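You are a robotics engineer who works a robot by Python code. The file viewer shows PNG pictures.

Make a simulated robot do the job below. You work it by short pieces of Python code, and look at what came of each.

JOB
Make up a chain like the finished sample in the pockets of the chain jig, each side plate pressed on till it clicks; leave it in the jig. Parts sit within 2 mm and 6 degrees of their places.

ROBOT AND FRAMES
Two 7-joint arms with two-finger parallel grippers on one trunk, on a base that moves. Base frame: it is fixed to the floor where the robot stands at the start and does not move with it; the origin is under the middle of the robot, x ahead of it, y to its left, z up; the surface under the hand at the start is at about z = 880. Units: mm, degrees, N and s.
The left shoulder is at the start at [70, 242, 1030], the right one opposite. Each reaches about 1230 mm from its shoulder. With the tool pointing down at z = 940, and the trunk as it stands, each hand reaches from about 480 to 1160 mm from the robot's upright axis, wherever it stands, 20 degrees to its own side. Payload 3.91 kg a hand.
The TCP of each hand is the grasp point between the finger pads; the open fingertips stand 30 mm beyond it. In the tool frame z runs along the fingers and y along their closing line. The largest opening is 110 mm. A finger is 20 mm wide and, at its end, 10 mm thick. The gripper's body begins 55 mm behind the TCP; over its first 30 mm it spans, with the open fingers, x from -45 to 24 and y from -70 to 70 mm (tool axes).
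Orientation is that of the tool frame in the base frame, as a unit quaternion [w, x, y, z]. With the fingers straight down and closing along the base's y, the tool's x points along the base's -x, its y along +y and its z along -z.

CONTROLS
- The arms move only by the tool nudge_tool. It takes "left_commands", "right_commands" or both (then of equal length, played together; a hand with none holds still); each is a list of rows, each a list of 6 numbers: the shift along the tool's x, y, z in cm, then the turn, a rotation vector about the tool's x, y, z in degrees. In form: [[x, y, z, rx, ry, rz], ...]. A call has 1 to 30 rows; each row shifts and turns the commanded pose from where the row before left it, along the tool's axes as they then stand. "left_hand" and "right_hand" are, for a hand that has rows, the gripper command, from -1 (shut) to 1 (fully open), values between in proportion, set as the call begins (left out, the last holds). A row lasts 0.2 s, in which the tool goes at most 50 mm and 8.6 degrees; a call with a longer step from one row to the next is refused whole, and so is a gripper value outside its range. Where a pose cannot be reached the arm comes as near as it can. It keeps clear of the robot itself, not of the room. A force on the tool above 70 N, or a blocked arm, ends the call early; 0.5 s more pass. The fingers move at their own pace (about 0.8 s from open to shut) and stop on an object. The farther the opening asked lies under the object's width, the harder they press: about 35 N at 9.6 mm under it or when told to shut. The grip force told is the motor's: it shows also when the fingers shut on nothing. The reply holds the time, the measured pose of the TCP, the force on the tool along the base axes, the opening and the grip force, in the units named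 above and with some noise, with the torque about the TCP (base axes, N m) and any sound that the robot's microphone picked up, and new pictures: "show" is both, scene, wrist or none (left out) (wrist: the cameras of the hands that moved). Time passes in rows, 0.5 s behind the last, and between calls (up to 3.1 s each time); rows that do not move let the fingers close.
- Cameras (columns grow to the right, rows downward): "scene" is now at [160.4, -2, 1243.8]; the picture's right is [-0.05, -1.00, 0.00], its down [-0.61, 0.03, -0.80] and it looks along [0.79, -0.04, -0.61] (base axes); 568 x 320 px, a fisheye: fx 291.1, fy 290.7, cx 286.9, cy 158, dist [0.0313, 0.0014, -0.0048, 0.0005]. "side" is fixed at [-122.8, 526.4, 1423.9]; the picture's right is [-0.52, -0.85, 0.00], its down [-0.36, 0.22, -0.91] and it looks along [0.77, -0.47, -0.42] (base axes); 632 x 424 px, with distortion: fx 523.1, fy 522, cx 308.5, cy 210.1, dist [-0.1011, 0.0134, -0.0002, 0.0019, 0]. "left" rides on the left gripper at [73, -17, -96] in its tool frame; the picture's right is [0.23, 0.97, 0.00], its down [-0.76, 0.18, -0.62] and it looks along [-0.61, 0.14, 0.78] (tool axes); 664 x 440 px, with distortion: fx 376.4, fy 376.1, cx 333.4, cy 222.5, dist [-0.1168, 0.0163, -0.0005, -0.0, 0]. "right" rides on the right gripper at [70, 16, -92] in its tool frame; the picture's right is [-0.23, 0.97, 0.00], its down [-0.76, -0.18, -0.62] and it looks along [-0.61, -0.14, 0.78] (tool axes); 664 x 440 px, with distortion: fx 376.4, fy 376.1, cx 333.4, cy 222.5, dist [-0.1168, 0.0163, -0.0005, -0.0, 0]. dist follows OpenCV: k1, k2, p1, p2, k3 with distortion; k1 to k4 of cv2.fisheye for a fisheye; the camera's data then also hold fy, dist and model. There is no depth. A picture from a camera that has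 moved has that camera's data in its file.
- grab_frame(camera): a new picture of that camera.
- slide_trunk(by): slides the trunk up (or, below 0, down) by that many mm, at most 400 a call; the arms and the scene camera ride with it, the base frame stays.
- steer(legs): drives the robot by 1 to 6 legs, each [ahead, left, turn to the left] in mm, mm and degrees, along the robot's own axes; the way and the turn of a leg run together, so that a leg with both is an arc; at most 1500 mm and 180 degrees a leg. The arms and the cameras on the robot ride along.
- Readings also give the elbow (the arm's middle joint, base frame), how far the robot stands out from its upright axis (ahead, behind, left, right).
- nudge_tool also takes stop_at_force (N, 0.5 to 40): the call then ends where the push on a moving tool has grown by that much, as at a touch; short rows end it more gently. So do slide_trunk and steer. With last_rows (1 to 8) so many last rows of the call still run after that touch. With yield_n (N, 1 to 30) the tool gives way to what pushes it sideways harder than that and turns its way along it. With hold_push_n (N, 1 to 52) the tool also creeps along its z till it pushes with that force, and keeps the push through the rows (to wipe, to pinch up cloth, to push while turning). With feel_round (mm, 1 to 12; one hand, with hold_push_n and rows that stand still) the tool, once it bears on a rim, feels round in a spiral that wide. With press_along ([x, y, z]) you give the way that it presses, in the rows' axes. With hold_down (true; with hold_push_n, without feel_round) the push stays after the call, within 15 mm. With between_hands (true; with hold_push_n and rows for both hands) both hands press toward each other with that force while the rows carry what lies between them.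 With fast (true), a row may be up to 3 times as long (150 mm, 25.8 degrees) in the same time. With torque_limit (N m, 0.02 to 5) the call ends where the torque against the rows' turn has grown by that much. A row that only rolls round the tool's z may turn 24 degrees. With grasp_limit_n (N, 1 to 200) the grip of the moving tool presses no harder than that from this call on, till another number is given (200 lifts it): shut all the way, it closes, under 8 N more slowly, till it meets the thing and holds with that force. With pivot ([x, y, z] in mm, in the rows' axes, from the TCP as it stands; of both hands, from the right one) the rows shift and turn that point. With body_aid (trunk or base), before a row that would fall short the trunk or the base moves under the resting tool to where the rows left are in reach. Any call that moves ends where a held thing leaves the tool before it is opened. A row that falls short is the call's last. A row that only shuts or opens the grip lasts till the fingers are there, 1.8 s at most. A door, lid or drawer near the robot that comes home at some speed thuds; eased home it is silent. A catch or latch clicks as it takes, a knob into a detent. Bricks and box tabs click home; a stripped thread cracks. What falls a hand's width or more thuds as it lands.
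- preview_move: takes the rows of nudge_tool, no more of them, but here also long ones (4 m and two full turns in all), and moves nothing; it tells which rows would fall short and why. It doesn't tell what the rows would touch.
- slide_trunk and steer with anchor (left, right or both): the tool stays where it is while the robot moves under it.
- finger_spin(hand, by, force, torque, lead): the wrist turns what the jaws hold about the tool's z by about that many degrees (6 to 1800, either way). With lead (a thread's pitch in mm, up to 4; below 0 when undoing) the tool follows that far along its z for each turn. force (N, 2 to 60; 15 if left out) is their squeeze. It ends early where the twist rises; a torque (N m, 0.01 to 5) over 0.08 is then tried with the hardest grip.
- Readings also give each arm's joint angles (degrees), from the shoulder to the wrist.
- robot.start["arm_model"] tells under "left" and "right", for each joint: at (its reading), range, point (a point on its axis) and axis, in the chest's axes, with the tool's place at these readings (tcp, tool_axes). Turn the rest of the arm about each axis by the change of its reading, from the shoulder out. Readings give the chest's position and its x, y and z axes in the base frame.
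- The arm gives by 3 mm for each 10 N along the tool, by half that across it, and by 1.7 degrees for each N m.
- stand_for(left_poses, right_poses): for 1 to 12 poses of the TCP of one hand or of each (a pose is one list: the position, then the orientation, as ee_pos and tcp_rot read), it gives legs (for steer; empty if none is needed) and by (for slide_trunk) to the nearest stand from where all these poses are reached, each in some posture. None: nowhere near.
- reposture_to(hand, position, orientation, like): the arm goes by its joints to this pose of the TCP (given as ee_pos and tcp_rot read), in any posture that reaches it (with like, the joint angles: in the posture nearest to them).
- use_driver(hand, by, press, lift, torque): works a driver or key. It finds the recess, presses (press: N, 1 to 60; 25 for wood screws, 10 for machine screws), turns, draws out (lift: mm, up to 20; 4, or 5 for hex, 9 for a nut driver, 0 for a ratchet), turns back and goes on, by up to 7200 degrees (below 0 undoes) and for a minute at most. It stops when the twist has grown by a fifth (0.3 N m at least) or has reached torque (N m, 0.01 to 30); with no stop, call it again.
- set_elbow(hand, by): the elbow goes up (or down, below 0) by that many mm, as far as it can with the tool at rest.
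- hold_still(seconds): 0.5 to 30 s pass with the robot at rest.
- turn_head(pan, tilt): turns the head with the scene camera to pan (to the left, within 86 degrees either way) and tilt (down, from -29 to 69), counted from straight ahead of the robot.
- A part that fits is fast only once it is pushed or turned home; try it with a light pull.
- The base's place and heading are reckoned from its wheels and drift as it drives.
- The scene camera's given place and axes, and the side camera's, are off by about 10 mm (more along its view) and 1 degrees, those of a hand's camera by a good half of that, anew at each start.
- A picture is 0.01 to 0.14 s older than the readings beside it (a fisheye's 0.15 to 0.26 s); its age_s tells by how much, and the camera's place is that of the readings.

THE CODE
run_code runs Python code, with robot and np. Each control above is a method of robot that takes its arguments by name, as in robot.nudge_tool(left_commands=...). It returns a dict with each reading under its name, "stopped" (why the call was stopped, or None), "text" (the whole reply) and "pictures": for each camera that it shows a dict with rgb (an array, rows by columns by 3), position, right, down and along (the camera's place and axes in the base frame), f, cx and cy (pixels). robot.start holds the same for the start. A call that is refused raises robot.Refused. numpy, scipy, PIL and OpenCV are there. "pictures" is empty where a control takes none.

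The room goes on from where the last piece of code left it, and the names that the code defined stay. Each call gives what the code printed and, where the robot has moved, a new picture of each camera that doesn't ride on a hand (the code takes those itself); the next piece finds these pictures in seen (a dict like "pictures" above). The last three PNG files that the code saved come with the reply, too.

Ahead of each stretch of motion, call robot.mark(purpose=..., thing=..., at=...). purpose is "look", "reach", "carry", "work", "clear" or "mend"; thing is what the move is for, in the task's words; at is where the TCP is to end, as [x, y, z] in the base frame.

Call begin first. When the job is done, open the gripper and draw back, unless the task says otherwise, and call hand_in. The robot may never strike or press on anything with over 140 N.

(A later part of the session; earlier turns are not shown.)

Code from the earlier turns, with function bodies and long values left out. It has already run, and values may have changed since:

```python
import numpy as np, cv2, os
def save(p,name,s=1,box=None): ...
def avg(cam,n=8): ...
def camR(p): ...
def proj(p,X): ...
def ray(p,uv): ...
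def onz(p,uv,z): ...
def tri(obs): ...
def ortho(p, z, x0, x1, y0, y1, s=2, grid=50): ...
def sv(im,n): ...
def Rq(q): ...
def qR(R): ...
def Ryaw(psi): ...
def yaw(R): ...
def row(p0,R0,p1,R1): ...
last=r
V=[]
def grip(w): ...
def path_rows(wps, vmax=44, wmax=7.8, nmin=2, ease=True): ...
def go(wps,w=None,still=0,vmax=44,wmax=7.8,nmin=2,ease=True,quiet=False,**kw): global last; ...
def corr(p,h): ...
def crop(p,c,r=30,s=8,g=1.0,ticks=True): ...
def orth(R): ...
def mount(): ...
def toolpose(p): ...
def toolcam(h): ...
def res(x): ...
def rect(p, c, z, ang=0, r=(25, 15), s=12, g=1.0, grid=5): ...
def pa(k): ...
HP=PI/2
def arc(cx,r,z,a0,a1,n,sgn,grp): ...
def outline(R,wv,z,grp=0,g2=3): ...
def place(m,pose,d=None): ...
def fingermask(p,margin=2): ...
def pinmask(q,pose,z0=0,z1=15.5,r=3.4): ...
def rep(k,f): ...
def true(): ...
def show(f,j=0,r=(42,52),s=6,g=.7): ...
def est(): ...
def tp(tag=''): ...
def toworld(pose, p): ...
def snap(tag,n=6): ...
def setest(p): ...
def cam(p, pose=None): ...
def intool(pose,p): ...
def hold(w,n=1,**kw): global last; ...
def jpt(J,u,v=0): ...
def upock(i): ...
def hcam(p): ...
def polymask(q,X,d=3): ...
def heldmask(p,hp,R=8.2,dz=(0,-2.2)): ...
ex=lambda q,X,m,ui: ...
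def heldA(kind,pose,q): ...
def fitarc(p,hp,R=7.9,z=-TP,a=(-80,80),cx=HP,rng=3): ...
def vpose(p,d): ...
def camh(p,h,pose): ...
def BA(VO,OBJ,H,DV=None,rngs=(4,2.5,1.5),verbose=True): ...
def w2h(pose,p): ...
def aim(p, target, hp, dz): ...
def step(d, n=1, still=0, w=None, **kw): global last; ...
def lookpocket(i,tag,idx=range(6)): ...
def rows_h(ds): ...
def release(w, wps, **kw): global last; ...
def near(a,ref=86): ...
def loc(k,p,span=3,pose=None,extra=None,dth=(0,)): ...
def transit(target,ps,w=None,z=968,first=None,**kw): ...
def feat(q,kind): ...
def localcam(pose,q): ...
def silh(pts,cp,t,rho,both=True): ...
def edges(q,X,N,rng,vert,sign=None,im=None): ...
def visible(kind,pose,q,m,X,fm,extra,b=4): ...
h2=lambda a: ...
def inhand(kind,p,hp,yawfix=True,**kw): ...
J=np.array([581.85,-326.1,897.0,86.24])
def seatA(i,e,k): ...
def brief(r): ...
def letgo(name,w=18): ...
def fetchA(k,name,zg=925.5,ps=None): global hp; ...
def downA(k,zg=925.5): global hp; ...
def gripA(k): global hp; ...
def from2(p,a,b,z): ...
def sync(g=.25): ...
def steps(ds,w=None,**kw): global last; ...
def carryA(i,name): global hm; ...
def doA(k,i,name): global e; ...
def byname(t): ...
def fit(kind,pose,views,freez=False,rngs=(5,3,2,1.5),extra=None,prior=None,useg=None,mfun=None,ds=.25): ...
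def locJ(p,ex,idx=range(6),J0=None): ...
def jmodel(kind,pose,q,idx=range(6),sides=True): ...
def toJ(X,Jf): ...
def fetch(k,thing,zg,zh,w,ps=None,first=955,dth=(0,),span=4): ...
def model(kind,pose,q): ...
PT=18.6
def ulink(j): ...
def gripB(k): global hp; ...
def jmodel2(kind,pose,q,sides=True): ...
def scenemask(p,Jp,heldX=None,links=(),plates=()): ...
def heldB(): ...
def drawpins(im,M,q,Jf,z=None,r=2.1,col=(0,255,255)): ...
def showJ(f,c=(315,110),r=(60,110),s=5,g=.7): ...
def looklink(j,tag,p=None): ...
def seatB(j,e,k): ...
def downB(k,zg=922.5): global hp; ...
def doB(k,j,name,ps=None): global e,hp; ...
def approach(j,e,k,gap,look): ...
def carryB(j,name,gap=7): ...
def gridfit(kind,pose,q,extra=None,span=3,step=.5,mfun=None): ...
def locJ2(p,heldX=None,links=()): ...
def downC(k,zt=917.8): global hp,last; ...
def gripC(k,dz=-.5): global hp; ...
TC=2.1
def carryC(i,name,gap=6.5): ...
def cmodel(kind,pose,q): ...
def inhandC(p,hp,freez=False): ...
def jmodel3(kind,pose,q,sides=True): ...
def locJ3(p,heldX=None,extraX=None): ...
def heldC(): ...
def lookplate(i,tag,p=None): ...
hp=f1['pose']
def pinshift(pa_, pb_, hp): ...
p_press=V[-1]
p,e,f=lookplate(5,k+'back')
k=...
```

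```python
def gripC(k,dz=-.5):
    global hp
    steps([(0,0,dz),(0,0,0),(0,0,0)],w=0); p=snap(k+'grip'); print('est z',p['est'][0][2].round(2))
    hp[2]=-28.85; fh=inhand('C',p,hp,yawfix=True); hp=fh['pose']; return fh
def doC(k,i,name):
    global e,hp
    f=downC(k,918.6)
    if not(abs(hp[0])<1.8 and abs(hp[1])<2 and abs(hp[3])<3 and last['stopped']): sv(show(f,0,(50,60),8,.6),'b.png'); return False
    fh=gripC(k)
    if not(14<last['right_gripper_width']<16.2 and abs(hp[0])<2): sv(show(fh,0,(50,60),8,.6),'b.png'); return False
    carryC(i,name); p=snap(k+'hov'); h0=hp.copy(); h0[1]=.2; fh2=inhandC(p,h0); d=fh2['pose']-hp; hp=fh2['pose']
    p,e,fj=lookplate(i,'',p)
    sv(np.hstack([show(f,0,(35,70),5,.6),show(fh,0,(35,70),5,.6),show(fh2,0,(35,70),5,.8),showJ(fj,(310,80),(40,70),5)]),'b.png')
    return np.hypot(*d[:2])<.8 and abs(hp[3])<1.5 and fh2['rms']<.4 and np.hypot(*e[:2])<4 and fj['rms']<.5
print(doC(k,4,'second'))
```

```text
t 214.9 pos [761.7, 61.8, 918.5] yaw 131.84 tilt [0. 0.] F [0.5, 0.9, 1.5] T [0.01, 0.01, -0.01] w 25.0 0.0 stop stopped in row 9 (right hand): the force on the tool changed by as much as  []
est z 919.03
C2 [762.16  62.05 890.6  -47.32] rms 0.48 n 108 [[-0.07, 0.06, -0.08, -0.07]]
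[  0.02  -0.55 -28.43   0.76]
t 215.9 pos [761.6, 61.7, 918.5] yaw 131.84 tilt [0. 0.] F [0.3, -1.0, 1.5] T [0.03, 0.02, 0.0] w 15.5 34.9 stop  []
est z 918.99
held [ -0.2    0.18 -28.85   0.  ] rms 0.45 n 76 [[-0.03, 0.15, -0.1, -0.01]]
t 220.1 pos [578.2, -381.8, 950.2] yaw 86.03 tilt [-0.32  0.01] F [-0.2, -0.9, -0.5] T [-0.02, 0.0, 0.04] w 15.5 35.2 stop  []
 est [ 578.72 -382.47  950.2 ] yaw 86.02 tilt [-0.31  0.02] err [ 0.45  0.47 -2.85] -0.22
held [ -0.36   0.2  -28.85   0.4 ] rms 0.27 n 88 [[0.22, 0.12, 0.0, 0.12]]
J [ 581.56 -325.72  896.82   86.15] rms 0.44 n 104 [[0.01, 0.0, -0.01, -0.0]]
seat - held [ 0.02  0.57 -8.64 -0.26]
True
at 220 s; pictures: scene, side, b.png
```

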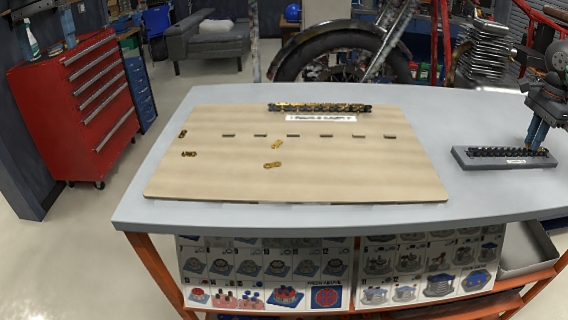

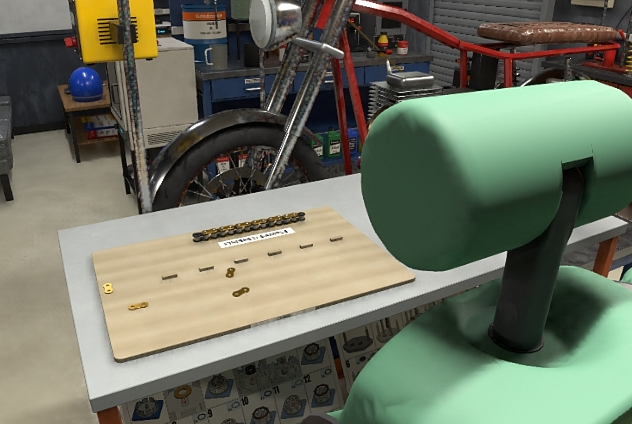

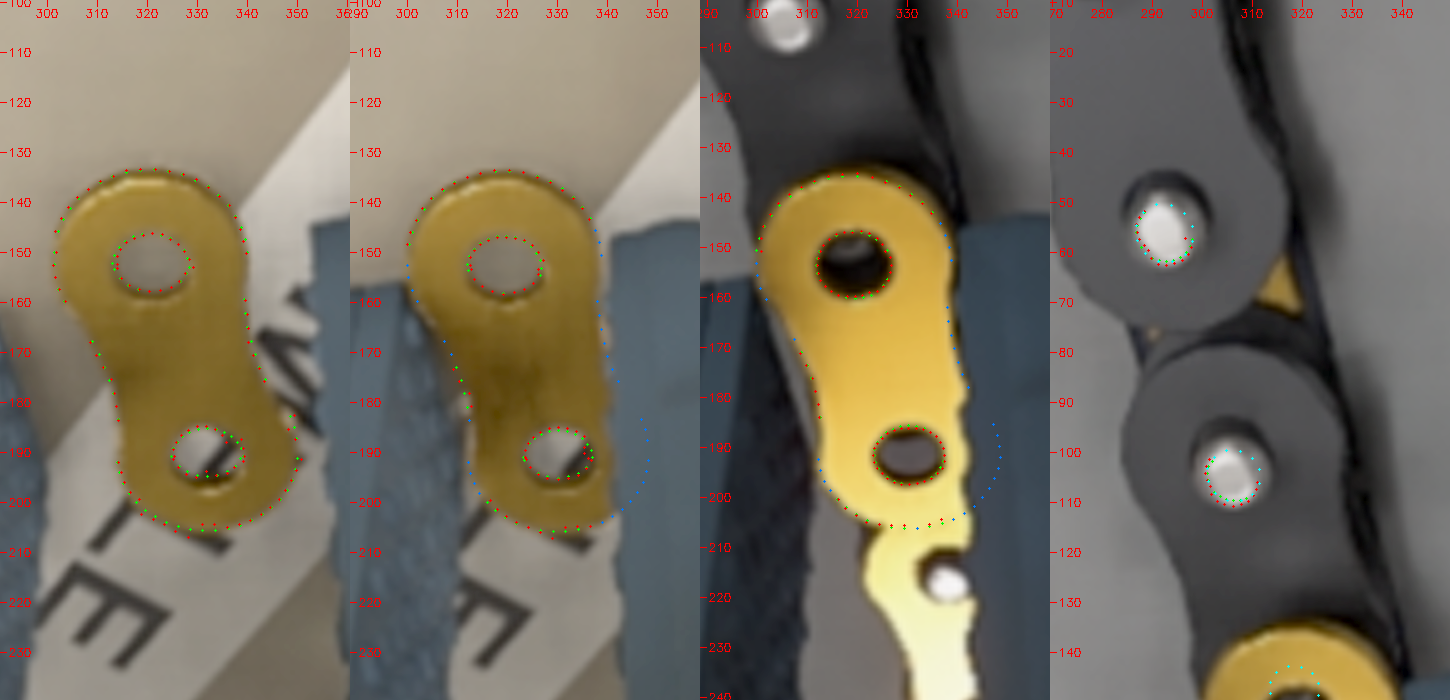

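```python
def carryC(i,name,gap=8.5):
    h=hp.copy(); h[3]=0; h[1]=.15
    Pk=jpt(J,upock(i)); pos,ps=aim(None,np.r_[Pk,J[2]+PT+TC,J[3]],h,gap)
    robot.mark(purpose="carry",thing=name+" side plate onto its pins in the chain jig",at=[float(pos[0]),float(pos[1]),float(pos[2]-gap-4)])
    transit(pos,ps,first=942,z=972,still=2); tp()
SNAP={}
def seatC(i,e,k,name):
    p,e,f=approach(i,e,k,6.2,lookplate)
    rest=e[2]-.5+2.2
    r=steps([(e[0]*.75,e[1]*.75,-.3),(0,0,-.9),(0,0,-1)]+[(0,0,rest/5)]*5,stop_at_force=6)
    SNAP[i]=['snap' in r['text']]
    p_on,e,f=lookplate(i,k+'on'); sv(showJ(f,(320,150),(45,70),7),'a.png')
    if e[2]<-1.0: print('not down'); return False
    c=est()[0]; robot.mark(purpose="work",thing="press the "+name+" side plate home and try it with a light pull",at=[float(c[0]),float(c[1]),float(c[2])])
    over=0 if r['stopped'] else float(np.clip(r['right_contact_force'][2]*.4,0,1.6))
    r=steps([(0,0,-2),(0,0,-2),(0,0,0),(0,0,0)]); SNAP[i].append('snap' in r['text'])
    p_pr,e0,f=lookplate(i,k+'press')
    up=4+over+1.0
    steps([(0,0,up*.45),(0,0,up*.35),(0,0,up*.2),(0,0,0),(0,0,0)])
    p,e,f=lookplate(i,k+'pull'); rise=e0[2]-e[2]
    if rise<.55:
        steps([(0,0,1.1-rise),(0,0,0),(0,0,0)]); p,e,f=lookplate(i,k+'pull2'); rise=e0[2]-e[2]
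    sh=pinshift(p_pr,p,hp); print('snap',SNAP[i],'rise %.2f'%rise,'pin shift px',sh.tolist())
    sv(np.hstack([crop(p_pr,(320,150),(45,70),7,.8)[0],crop(p,(320,150),(45,70),7,.8)[0]]),'a.png')
    steps([(0,0,-(rise+.6)*.6),(0,0,-(rise+.6)*.4),(0,0,0)])
    p,e,f=lookplate(i,k+'back')
    return any(SNAP[i]) and rise>.45 and np.abs(sh).max()<.3 and e[2]>e0[2]-.4
print(seatC(4,e,k,'second'))
```

```text
t 220.9 pos [578.9, -382.8, 948.9] yaw 86.03 tilt [-0.24  0.09] F [0.6, -0.3, -0.6] T [0.0, 0.01, 0.0] w 15.5 35.0 stop  []
J [ 582.   -326.56  896.69   86.15] rms 0.46 n 106 [[-0.04, 0.0, -0.0, -0.0]]
seat - held [-0.63  0.11 -7.41 -0.29]
t 222.9 pos [576.5, -383.5, 941.9] yaw 86.03 tilt [-0.16  0.01] F [0.7, -0.6, 2.8] T [-0.02, -0.03, 0.01] w 15.5 34.8 stop  ['heard: snap']
J [ 581.04 -326.2   897.39   86.19] rms 0.49 n 104 [[-0.04, -0.0, -0.01, -0.01]]
seat - held [ 0.12 -0.33 -0.34 -0.28]
t 223.7 pos [576.4, -383.3, 941.7] yaw 86.11 tilt [-0.08 -0.08] F [0.0, -1.7, 11.5] T [-0.07, -0.03, 0.01] w 15.5 35.0 stop  []
J [ 580.94 -326.12  897.42   86.23] rms 0.49 n 104 [[-0.03, 0.0, -0.01, -0.01]]
seat - held [ 0.06 -0.33 -0.14 -0.26]
t 224.8 pos [578.1, -382.7, 942.9] yaw 86.11 tilt [-0.24  0.09] F [-0.6, -0.1, -1.1] T [0.0, -0.01, 0.0] w 15.5 34.8 stop  []
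J [ 581.93 -325.66  896.89   86.28] rms 0.41 n 103 [[0.02, 0.0, -0.01, -0.0]]
seat - held [ 0.35 -0.07 -1.24 -0.29]
snap [True, False] rise 1.10 pin shift px [[-0.01, -0.01], [0.01, -0.03]]
t 225.5 pos [578.2, -383.7, 942.9] yaw 86.11 tilt [-0.24  0.09] F [0.1, -0.2, 0.7] T [0.0, -0.02, -0.03] w 15.5 35.2 stop  []
J [ 581.69 -326.99  896.49   86.22] rms 0.43 n 105 [[0.05, -0.0, -0.02, 0.0]]
seat - held [ 0.14 -0.05 -0.43 -0.3 ]
True
at 226 s; pictures: scene, side, a.png
```

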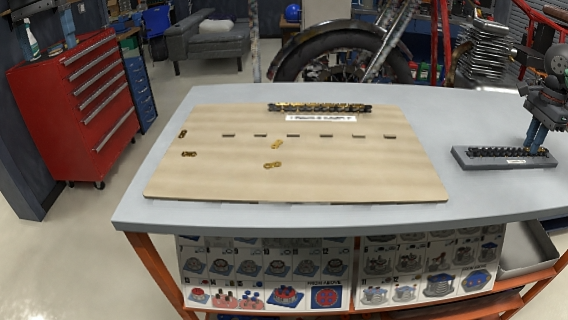

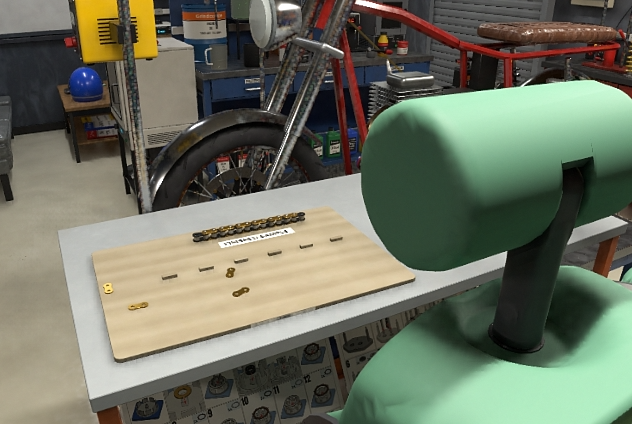

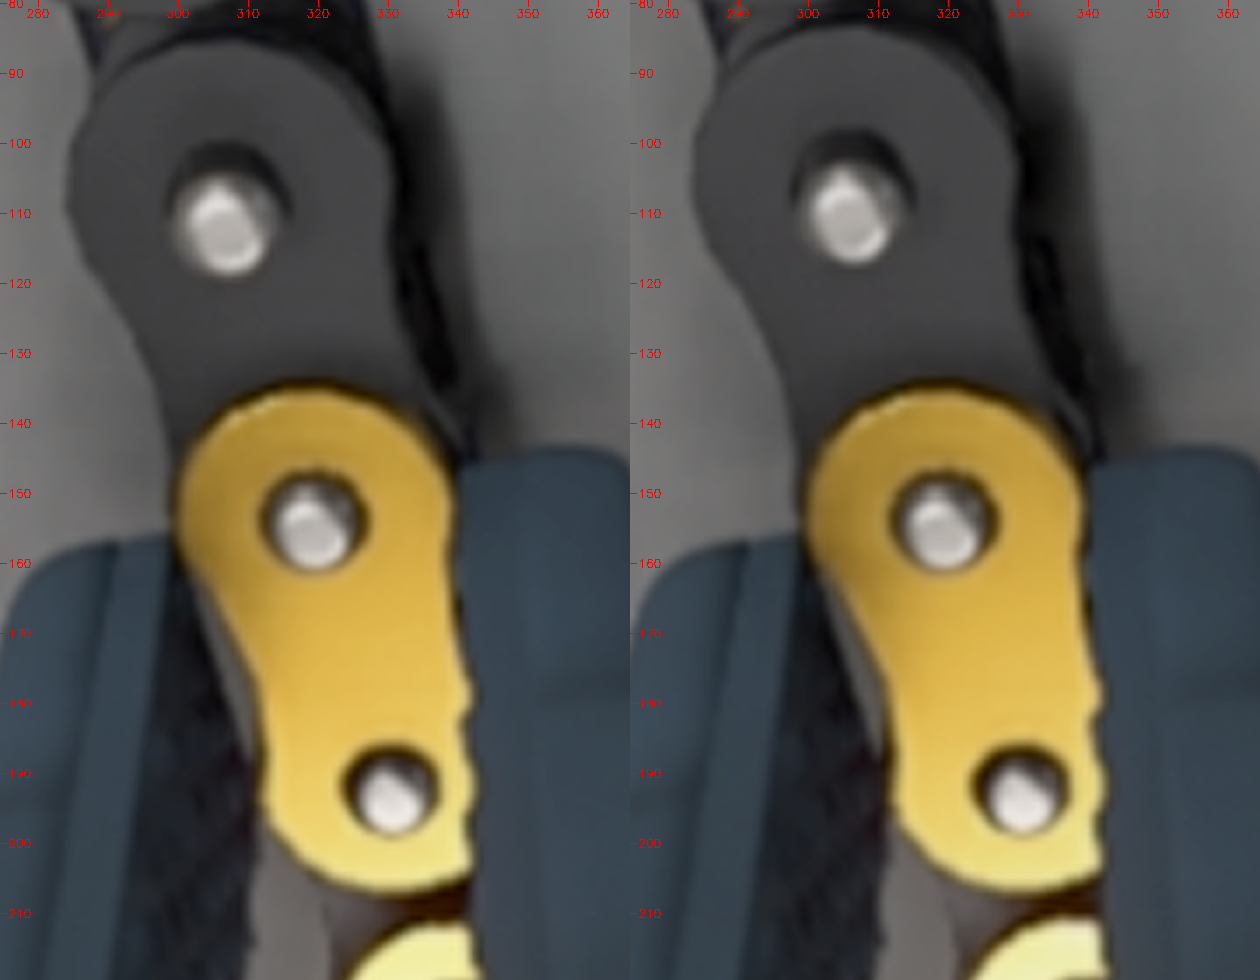

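```python
def cycleC(k,i,name,prev):
    pr=letgo(prev+' side plate, clicked on',25); sv(crop(pr,(320,170),(60,90),5,.7)[0],'c.png')
    f0=fetch(k,name+' side plate',919.4,936,25,first=962,dth=(-4,0,4))
    d=w2h(f0['pose'],V[-1])
    if f0['rms']>.75 or f0['n']<70 or np.hypot(*d[:2])>6: sv(show(f0,0,(50,60),8,.6),'b.png'); return 'hover?'
    if not doC(k,i,name): return 'pick?'
    return seatC(i,e,k,name)
k='C3'; print(cycleC(k,3,'third','second'))
```

```text
t 226.3 pos [578.1, -383.2, 941.7] yaw 86.11 tilt [-0.24  0.09] F [-0.2, -0.4, 0.0] T [-0.02, -0.02, 0.04] w 25.4 0.0 stop  []
t 230.8 pos [669.4, 211.2, 937.2] yaw 148.31 tilt [0.14 0.08] F [0.4, 0.0, -0.2] T [0.0, 0.02, -0.01] w 25.4 0.0 stop  []
 est [669.77 211.78 936.76] yaw 148.33 tilt [0.14 0.  ] err [-1.11 -0.25  0.76] 0.29
C3 [670.47 212.02 890.6  147.11] rms 0.33 n 108 [[-0.01, 0.41, 0.07, 0.05]]
[ -0.38  -0.52 -46.16  -1.21]
t 233.1 pos [669.8, 213.1, 919.3] yaw 147.59 tilt [0.25 0.05] F [0.6, -0.5, 0.9] T [0.01, -0.02, -0.02] w 25.4 0.0 stop stopped in row 9 (right hand): the force on the tool changed by as much as  []
est z 919.08
C3 [670.07 212.43 890.6  146.1 ] rms 0.44 n 108 [[0.0, 0.32, 0.03, 0.05]]
[ -0.12   0.51 -28.48  -1.43]
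t 234.1 pos [669.8, 213.1, 919.3] yaw 147.12 tilt [ 0.08 -0.14] F [-1.6, -0.6, 1.0] T [0.02, -0.02, 0.01] w 15.3 34.6 stop  []
est z 918.94
held [ -0.58   0.3  -28.85  -0.  ] rms 0.42 n 75 [[0.11, 0.31, 0.09, 0.06]]
t 238.5 pos [579.5, -346.8, 954.2] yaw 86.44 tilt [-0.08  0.08] F [-0.7, 0.8, 0.2] T [0.0, 0.03, 0.0] w 15.3 34.9 stop  []
 est [ 579.37 -347.24  954.  ] yaw 86.45 tilt [-0.08  0.15] err [-1.42 -2.71 -1.05] 0.21
held [ -0.66   0.22 -28.85  -0.02] rms 0.29 n 86 [[0.22, 0.13, 0.0, 0.06]]
J [ 581.31 -326.77  896.99   86.17] rms 0.31 n 91 [[0.09, -0.0, 0.0, 0.0]]
seat - held [  2.06  -0.86 -12.26  -0.26]
t 239.4 pos [581.4, -344.1, 947.8] yaw 86.44 tilt [-0.08  0.08] F [0.2, 0.6, 0.9] T [-0.04, -0.04, 0.0] w 15.3 35.4 stop  []
J [ 582.18 -325.52  897.     86.26] rms 0.41 n 107 [[-0.02, 0.0, -0.0, -0.01]]
seat - held [-0.45  0.67 -5.68 -0.26]
t 241.1 pos [581.8, -344.2, 945.9] yaw 86.44 tilt [-0.08  0.08] F [-0.4, -0.8, 1.1] T [-0.04, -0.01, 0.03] w 15.3 35.1 stop stopped in row 6 (right hand): the force on the tool changed by as much as  []
J [ 582.15 -326.07  897.11   86.16] rms 0.41 n 106 [[0.02, 0.0, -0.01, 0.0]]
seat - held [-0.93  0.69 -4.05 -0.29]
not down
False
at 241 s; pictures: scene, side, c.png, b.png, a.png
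```

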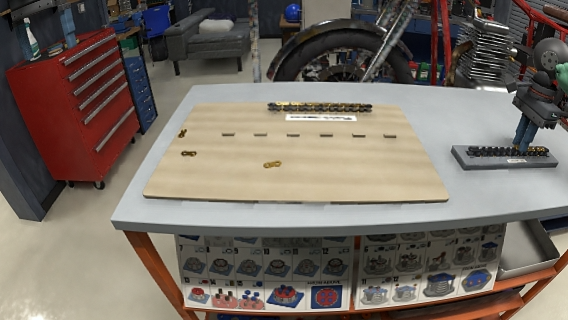

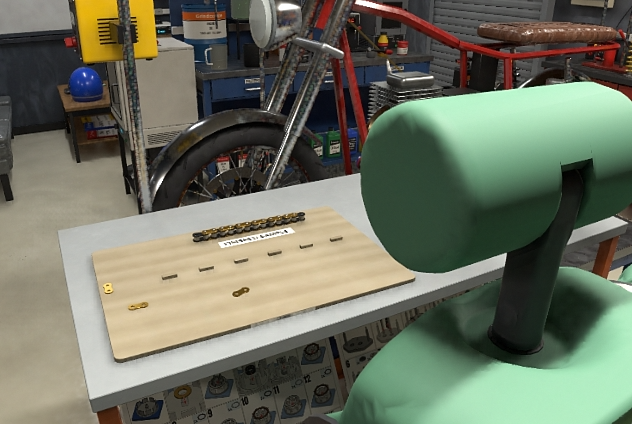

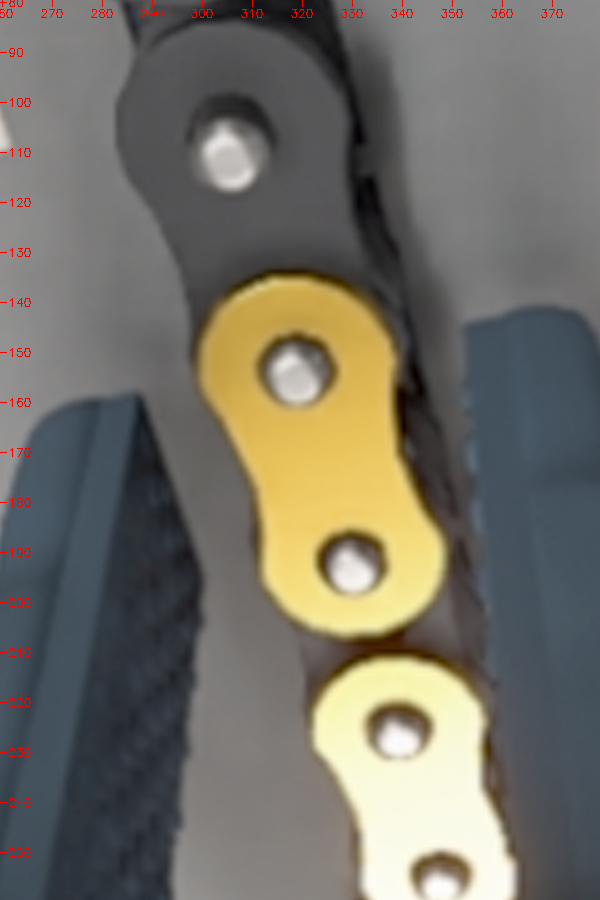

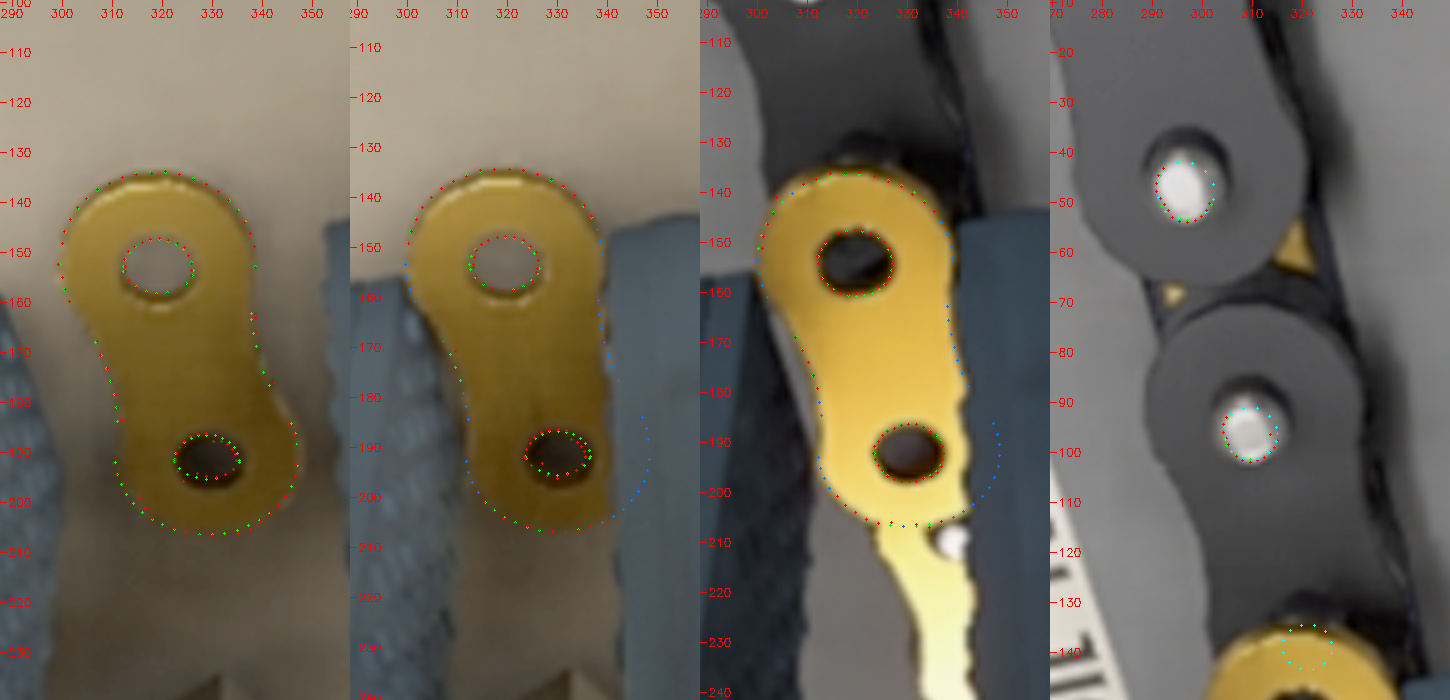

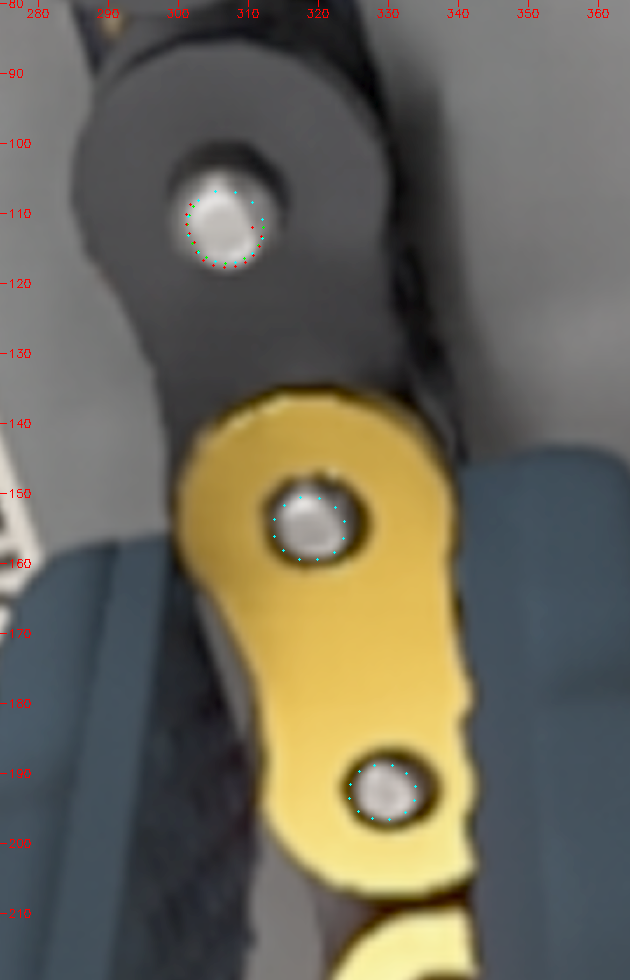

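```python
def lowerC(i,e,k,g=.75):
    rest=e[2]-.5+.2
    r=steps([(e[0]*g,e[1]*g,0),(0,0,-.2)]+[(0,0,rest/6)]*6,stop_at_force=6)
    SNAP[i]=['snap' in r['text']]
    p_on,e,f=lookplate(i,k+'on'); sv(showJ(f,(320,150),(45,70),7),'a.png'); return r,e
def finishC(i,r,k,name):
    c=est()[0]; robot.mark(purpose="work",thing="press the "+name+" side plate home and try it with a light pull",at=[float(c[0]),float(c[1]),float(c[2])])
    over=0 if r['stopped'] else float(np.clip(r['right_contact_force'][2]*.4,0,1.6))
    r=steps([(0,0,-2),(0,0,-2),(0,0,0),(0,0,0)]); SNAP[i].append('snap' in r['text'])
    p_pr,e0,f=lookplate(i,k+'press')
    if not any(SNAP[i]): sv(showJ(f,(320,150),(45,70),7),'a.png'); return 'no snap'
    up=4+over+1.0
    steps([(0,0,up*.45),(0,0,up*.35),(0,0,up*.2),(0,0,0),(0,0,0)])
    p,e,f=lookplate(i,k+'pull'); rise=e0[2]-e[2]
    if rise<.55:
        steps([(0,0,1.1-rise),(0,0,0),(0,0,0)]); p,e,f=lookplate(i,k+'pull2'); rise=e0[2]-e[2]
    sh=pinshift(p_pr,p,hp); print('snap',SNAP[i],'rise %.2f'%rise,'pin shift px',sh.tolist())
    sv(np.hstack([crop(p_pr,(320,150),(45,70),7,.8)[0],crop(p,(320,150),(45,70),7,.8)[0]]),'a.png')
    steps([(0,0,-(rise+.7)*.6),(0,0,-(rise+.7)*.4),(0,0,0)])
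    p,e,f=lookplate(i,k+'back')
    return bool(any(SNAP[i]) and rise>.45 and np.abs(sh).max()<.3 and e[2]>e0[2]-.4)
p,e,f=lookplate(3,'',V[-1]); print(inhandC(p,hp)['pose']-hp)
c=est()[0]; robot.mark(purpose="mend",thing="centre the third side plate on its pins",at=[float(c[0]),float(c[1]),float(c[2]-4)])
r,e=lowerC(3,e,k,.95)
if e[2]>-1: print(finishC(3,r,k,'third'))
```

```text
J [ 582.15 -326.07  897.11   86.16] rms 0.41 n 106 [[0.02, 0.0, -0.01, 0.0]]
seat - held [-0.93  0.69 -4.05 -0.29]
held [ -0.71   0.25 -28.85   0.23] rms 0.27 n 87 [[0.39, 0.03, 0.0, 0.11]]
[-0.04947347  0.02648988  0.00007883  0.2517508 ]
t 242.8 pos [580.6, -344.5, 941.6] yaw 86.44 tilt [-0.08  0.08] F [0.0, -2.9, 3.2] T [-0.09, 0.01, 0.04] w 15.3 34.5 stop  ['heard: snap']
J [ 581.96 -325.77  896.7    86.22] rms 0.34 n 103 [[0.01, 0.0, -0.01, 0.0]]
seat - held [-0.01 -0.02 -0.88 -0.26]
t 243.7 pos [581.2, -344.0, 942.6] yaw 86.60 tilt [-0.08  0.08] F [-0.2, -2.8, 12.0] T [-0.14, 0.03, 0.0] w 15.3 34.8 stop  []
J [ 581.46 -326.17  897.8    86.28] rms 0.39 n 106 [[-0.05, 0.0, -0.01, -0.0]]
seat - held [ 0.2   0.03 -0.07 -0.25]
t 244.8 pos [580.6, -345.2, 942.6] yaw 86.51 tilt [-0.07  0.25] F [0.1, -0.4, -0.9] T [-0.08, 0.03, 0.04] w 15.3 34.7 stop  []
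J [ 582.18 -326.4   897.1    86.25] rms 0.42 n 104 [[-0.0, 0.0, -0.01, -0.0]]
seat - held [ 0.41  0.16 -0.86 -0.27]
snap [True, False] rise 0.79 pin shift px [[0.01, 0.05], [-0.0, -0.03]]
t 245.5 pos [580.8, -345.0, 942.5] yaw 86.51 tilt [0.   0.16] F [0.0, -1.2, 0.6] T [-0.07, -0.01, 0.0] w 15.3 35.1 stop  []
J [ 582.3  -326.32  897.32   86.28] rms 0.40 n 105 [[0.03, -0.0, -0.01, 0.0]]
seat - held [ 0.42  0.14 -0.34 -0.25]
True
at 246 s; pictures: scene, side, a.png
```

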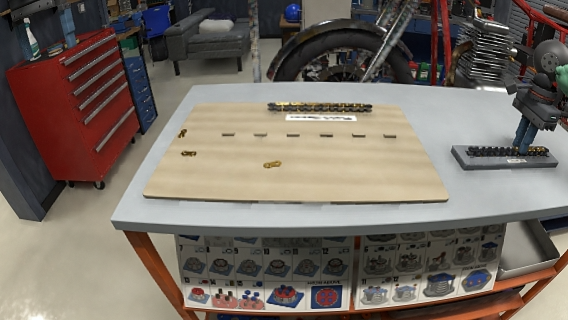

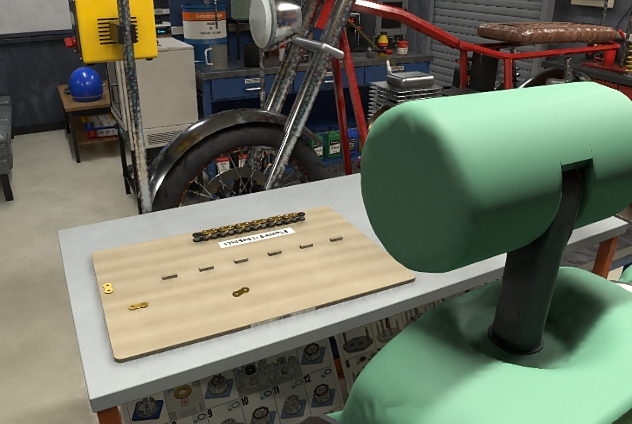

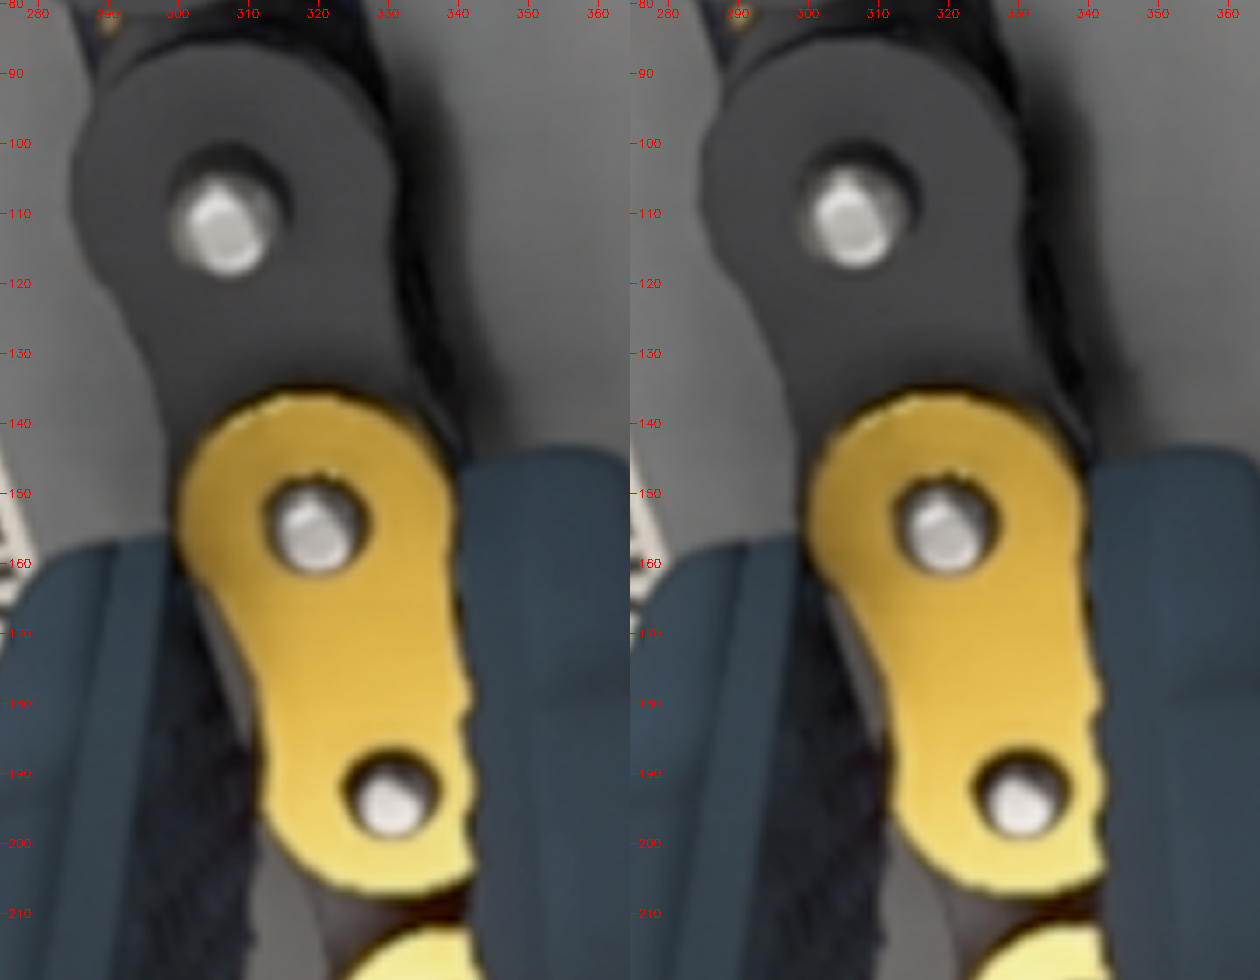

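```python
def approach(j,e,k,gap,look,tol=.8):
    dz=min(0,e[2]+gap)
    steps([(e[0]*.7,e[1]*.7,dz*.5,e[3]*.7 if abs(e[3])>.6 else 0),(e[0]*.25,e[1]*.25,dz*.5,e[3]*.3 if abs(e[3])>.6 else 0),(0,0,0)])
    p,e,f=look(j,k+'low')
    if np.hypot(e[0],e[1])>tol:
        steps([(e[0]*.8,e[1]*.8,min(0,e[2]+gap-.6)),(0,0,0)]); p,e,f=look(j,k+'low2')
    return p,e,f
def seatC(i,e,k,name):
    p,e,f=approach(i,e,k,6.3,lookplate)
    r,e=lowerC(i,e,k,.8)
    if e[2]<-1.1: return 'not down'
    return finishC(i,r,k,name)
k='C4'; print(cycleC(k,2,'fourth','third'))
```

```text
t 246.3 pos [581.2, -345.4, 941.5] yaw 86.51 tilt [-0.07  0.25] F [-0.1, -0.6, -0.8] T [0.0, -0.01, -0.02] w 25.5 0.0 stop  []
t 250.6 pos [601.1, 222.0, 936.8] yaw 101.86 tilt [ 0.18 -0.14] F [-0.3, 0.2, -0.9] T [0.03, 0.02, -0.01] w 25.5 0.0 stop  []
 est [601.44 222.99 935.98] yaw 101.81 tilt [ 0.13 -0.12] err [ 1.23  0.18 -0.02] -0.20
C4 [599.55 221.94 890.6  101.62] rms 0.54 n 108 [[0.18, 0.13, 0.42, 0.42]]
[ -0.53   2.15 -45.38  -0.19]
t 252.8 pos [599.7, 222.1, 919.3] yaw 101.86 tilt [ 0.09 -0.07] F [0.3, 0.2, 0.9] T [0.07, 0.0, 0.0] w 25.5 0.0 stop stopped in row 8 (right hand): the force on the tool changed by as much as  []
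est z 918.92
C4 [600.89 222.12 890.6  101.71] rms 0.56 n 107 [[0.19, 0.31, 0.26, 0.41]]
[ -0.07  -0.   -28.32  -0.14]
t 253.7 pos [599.6, 222.0, 919.3] yaw 101.86 tilt [ 0.09 -0.07] F [-0.4, 0.2, 1.0] T [0.0, -0.04, 0.0] w 15.3 34.9 stop  []
est z 918.96
held [ -0.39   0.24 -28.85  -0.  ] rms 0.60 n 72 [[0.2, 0.39, 0.26, 0.0]]
t 258.0 pos [579.6, -307.4, 954.3] yaw 86.11 tilt [ 0.08 -0.08] F [-0.4, 0.3, -1.0] T [0.04, 0.0, -0.03] w 15.3 34.9 stop  []
 est [ 579.92 -306.85  953.63] yaw 86.15 tilt [ 0.07 -0.06] err [-3.36 -0.14 -1.42] -0.09
held [ -0.15   0.2  -28.85   0.06] rms 0.26 n 85 [[0.21, 0.06, 0.0, 0.11]]
J [ 581.81 -326.37  897.12   86.11] rms 0.35 n 90 [[-0.05, 0.0, -0.0, -0.0]]
seat - held [ -0.11  -3.37 -11.76  -0.09]
t 258.7 pos [582.9, -307.5, 948.1] yaw 86.11 tilt [-0.08 -0.08] F [-0.4, -0.3, -0.1] T [-0.01, 0.01, 0.04] w 15.3 35.6 stop  []
J [ 581.75 -326.43  896.52   86.11] rms 0.45 n 102 [[-0.11, -0.0, -0.02, -0.0]]
seat - held [-0.16 -0.88 -6.66 -0.06]
t 259.5 pos [583.4, -306.7, 947.1] yaw 86.11 tilt [ 0.08 -0.08] F [-0.2, -0.1, 0.3] T [-0.02, 0.0, 0.0] w 15.3 35.4 stop  []
J [ 581.94 -326.86  896.92   86.1 ] rms 0.47 n 105 [[-0.11, -0.0, -0.01, 0.01]]
seat - held [-0.1  -0.01 -5.34 -0.07]
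t 261.5 pos [582.7, -307.1, 942.7] yaw 86.11 tilt [-0.09 -0.24] F [-0.3, -2.0, 3.7] T [-0.09, 0.05, 0.0] w 15.3 34.7 stop  ['heard: snap']
J [ 580.97 -326.12  896.38   86.11] rms 0.47 n 107 [[-0.14, 0.0, -0.02, 0.01]]
seat - held [-0.29  0.59 -1.3  -0.05]
not down
at 262 s; pictures: scene, side, c.png, b.png, a.png
```

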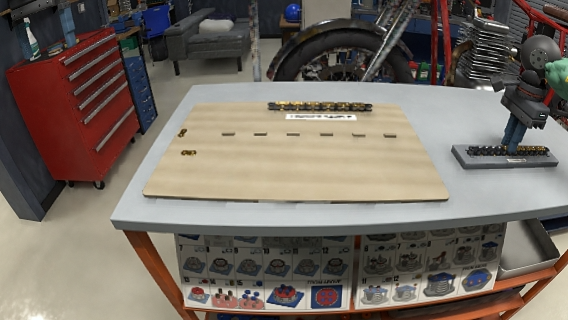

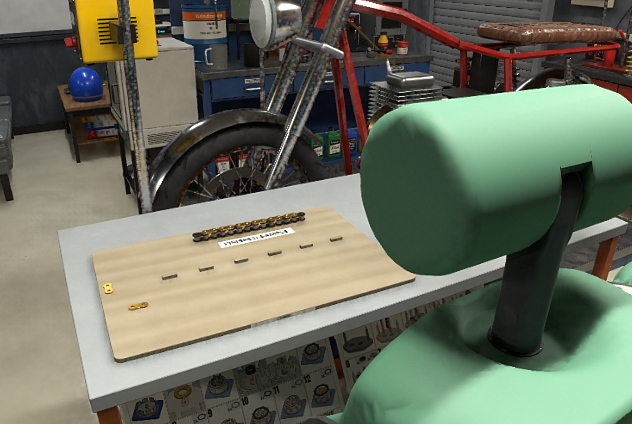

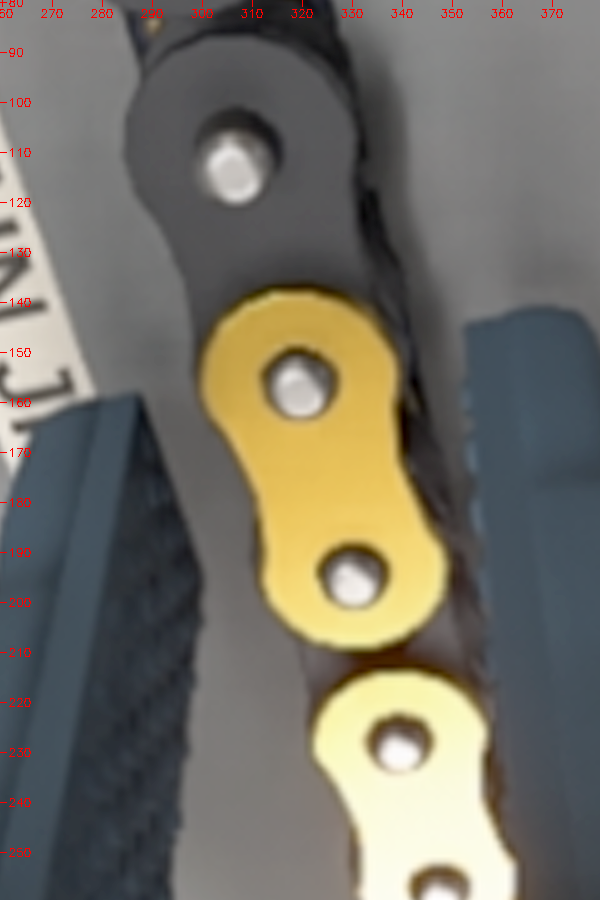

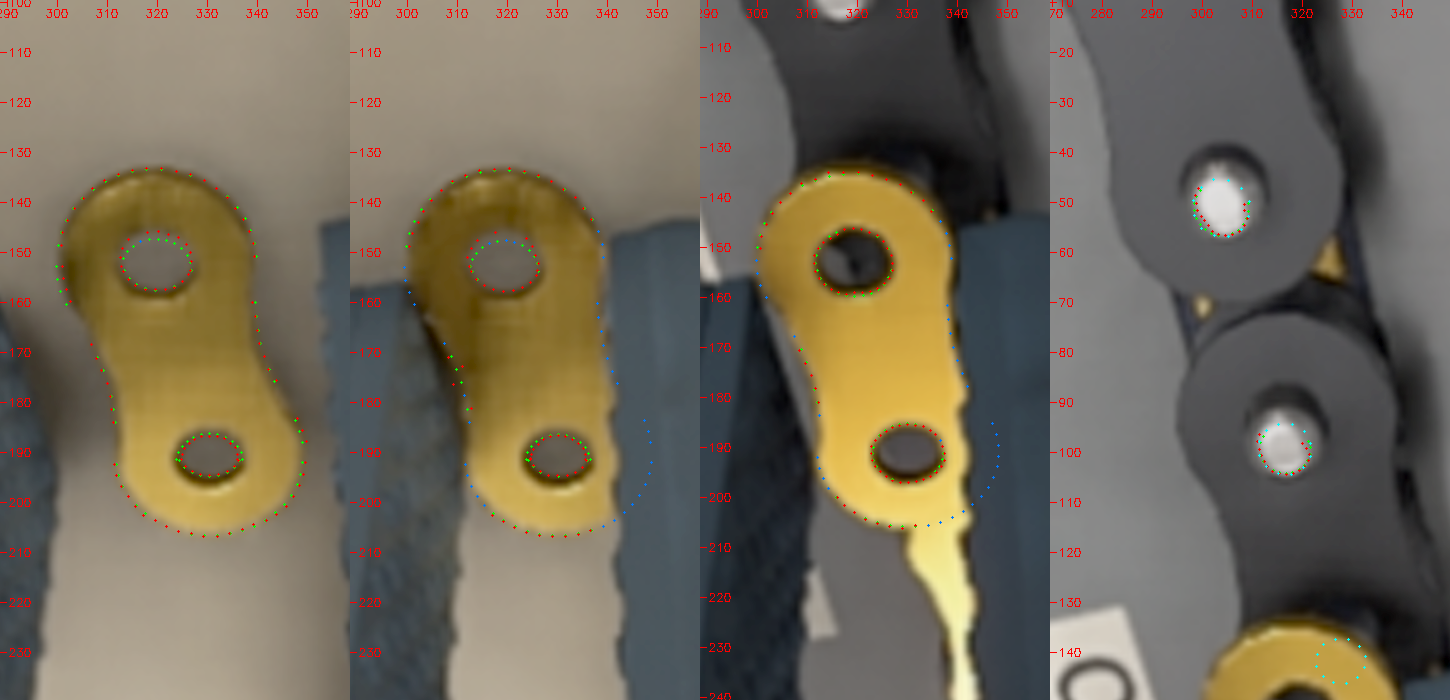

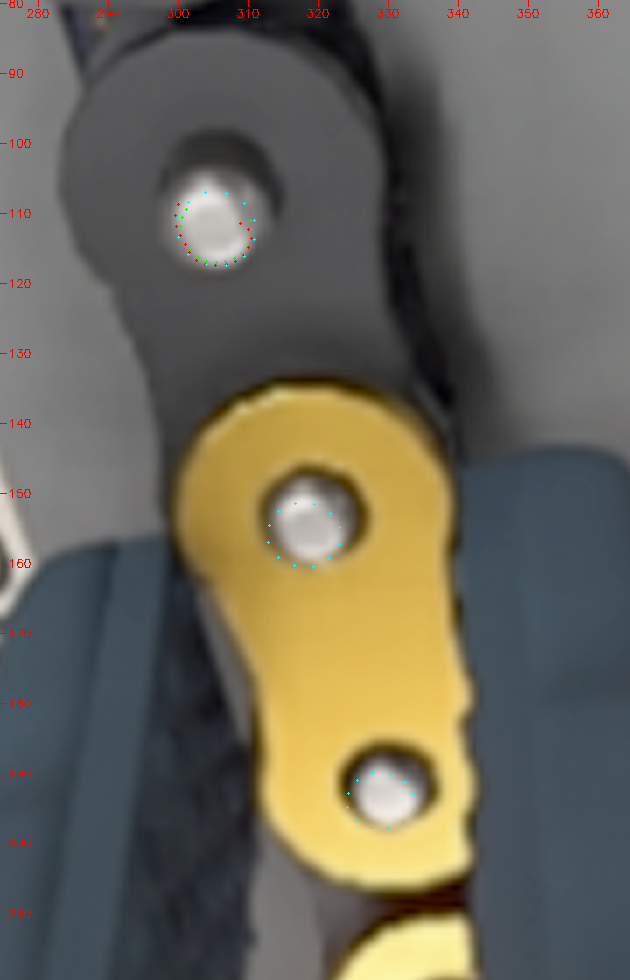

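```python
r_=dict(last); r_['right_contact_force']=[0,0,2.7]
print(finishC(2,r_,k,'fourth'))
```

```text
t 262.4 pos [583.7, -306.4, 942.4] yaw 86.03 tilt [ 0.15 -0.33] F [-2.0, -3.2, 12.0] T [-0.08, 0.05, 0.01] w 15.3 34.8 stop  []
J [ 582.08 -325.89  896.92   86.13] rms 0.49 n 106 [[-0.15, -0.0, -0.02, 0.0]]
seat - held [-0.13  0.05 -0.18  0.  ]
t 263.5 pos [584.0, -306.6, 942.9] yaw 86.03 tilt [-0.49 -0.15] F [-3.3, -1.3, -2.0] T [-0.06, 0.17, 0.01] w 15.3 35.0 stop  []
J [ 581.95 -325.52  897.24   86.02] rms 0.48 n 107 [[-0.13, -0.0, -0.03, 0.02]]
seat - held [-0.04  0.25 -0.7  -0.08]
t 264.2 pos [583.9, -307.4, 943.0] yaw 86.03 tilt [-0.33 -0.15] F [-3.2, -1.0, -0.9] T [-0.06, 0.16, 0.02] w 15.3 34.5 stop  []
J [ 581.99 -325.93  897.22   86.03] rms 0.46 n 107 [[-0.12, 0.0, -0.02, 0.01]]
seat - held [-0.04  0.22 -0.83 -0.07]
snap [True, False] rise 0.64 pin shift px [[0.04, 0.06], [-0.03, -0.01]]
t 264.9 pos [583.7, -307.4, 942.9] yaw 86.11 tilt [ 0.07 -0.25] F [-2.0, -1.9, -0.1] T [-0.08, 0.02, 0.02] w 15.3 35.2 stop  []
J [ 581.91 -326.37  897.15   86.12] rms 0.41 n 106 [[-0.14, 0.0, -0.02, 0.01]]
seat - held [-0.06  0.08 -0.75 -0.07]
False
at 265 s; pictures: scene, side, a.png
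```

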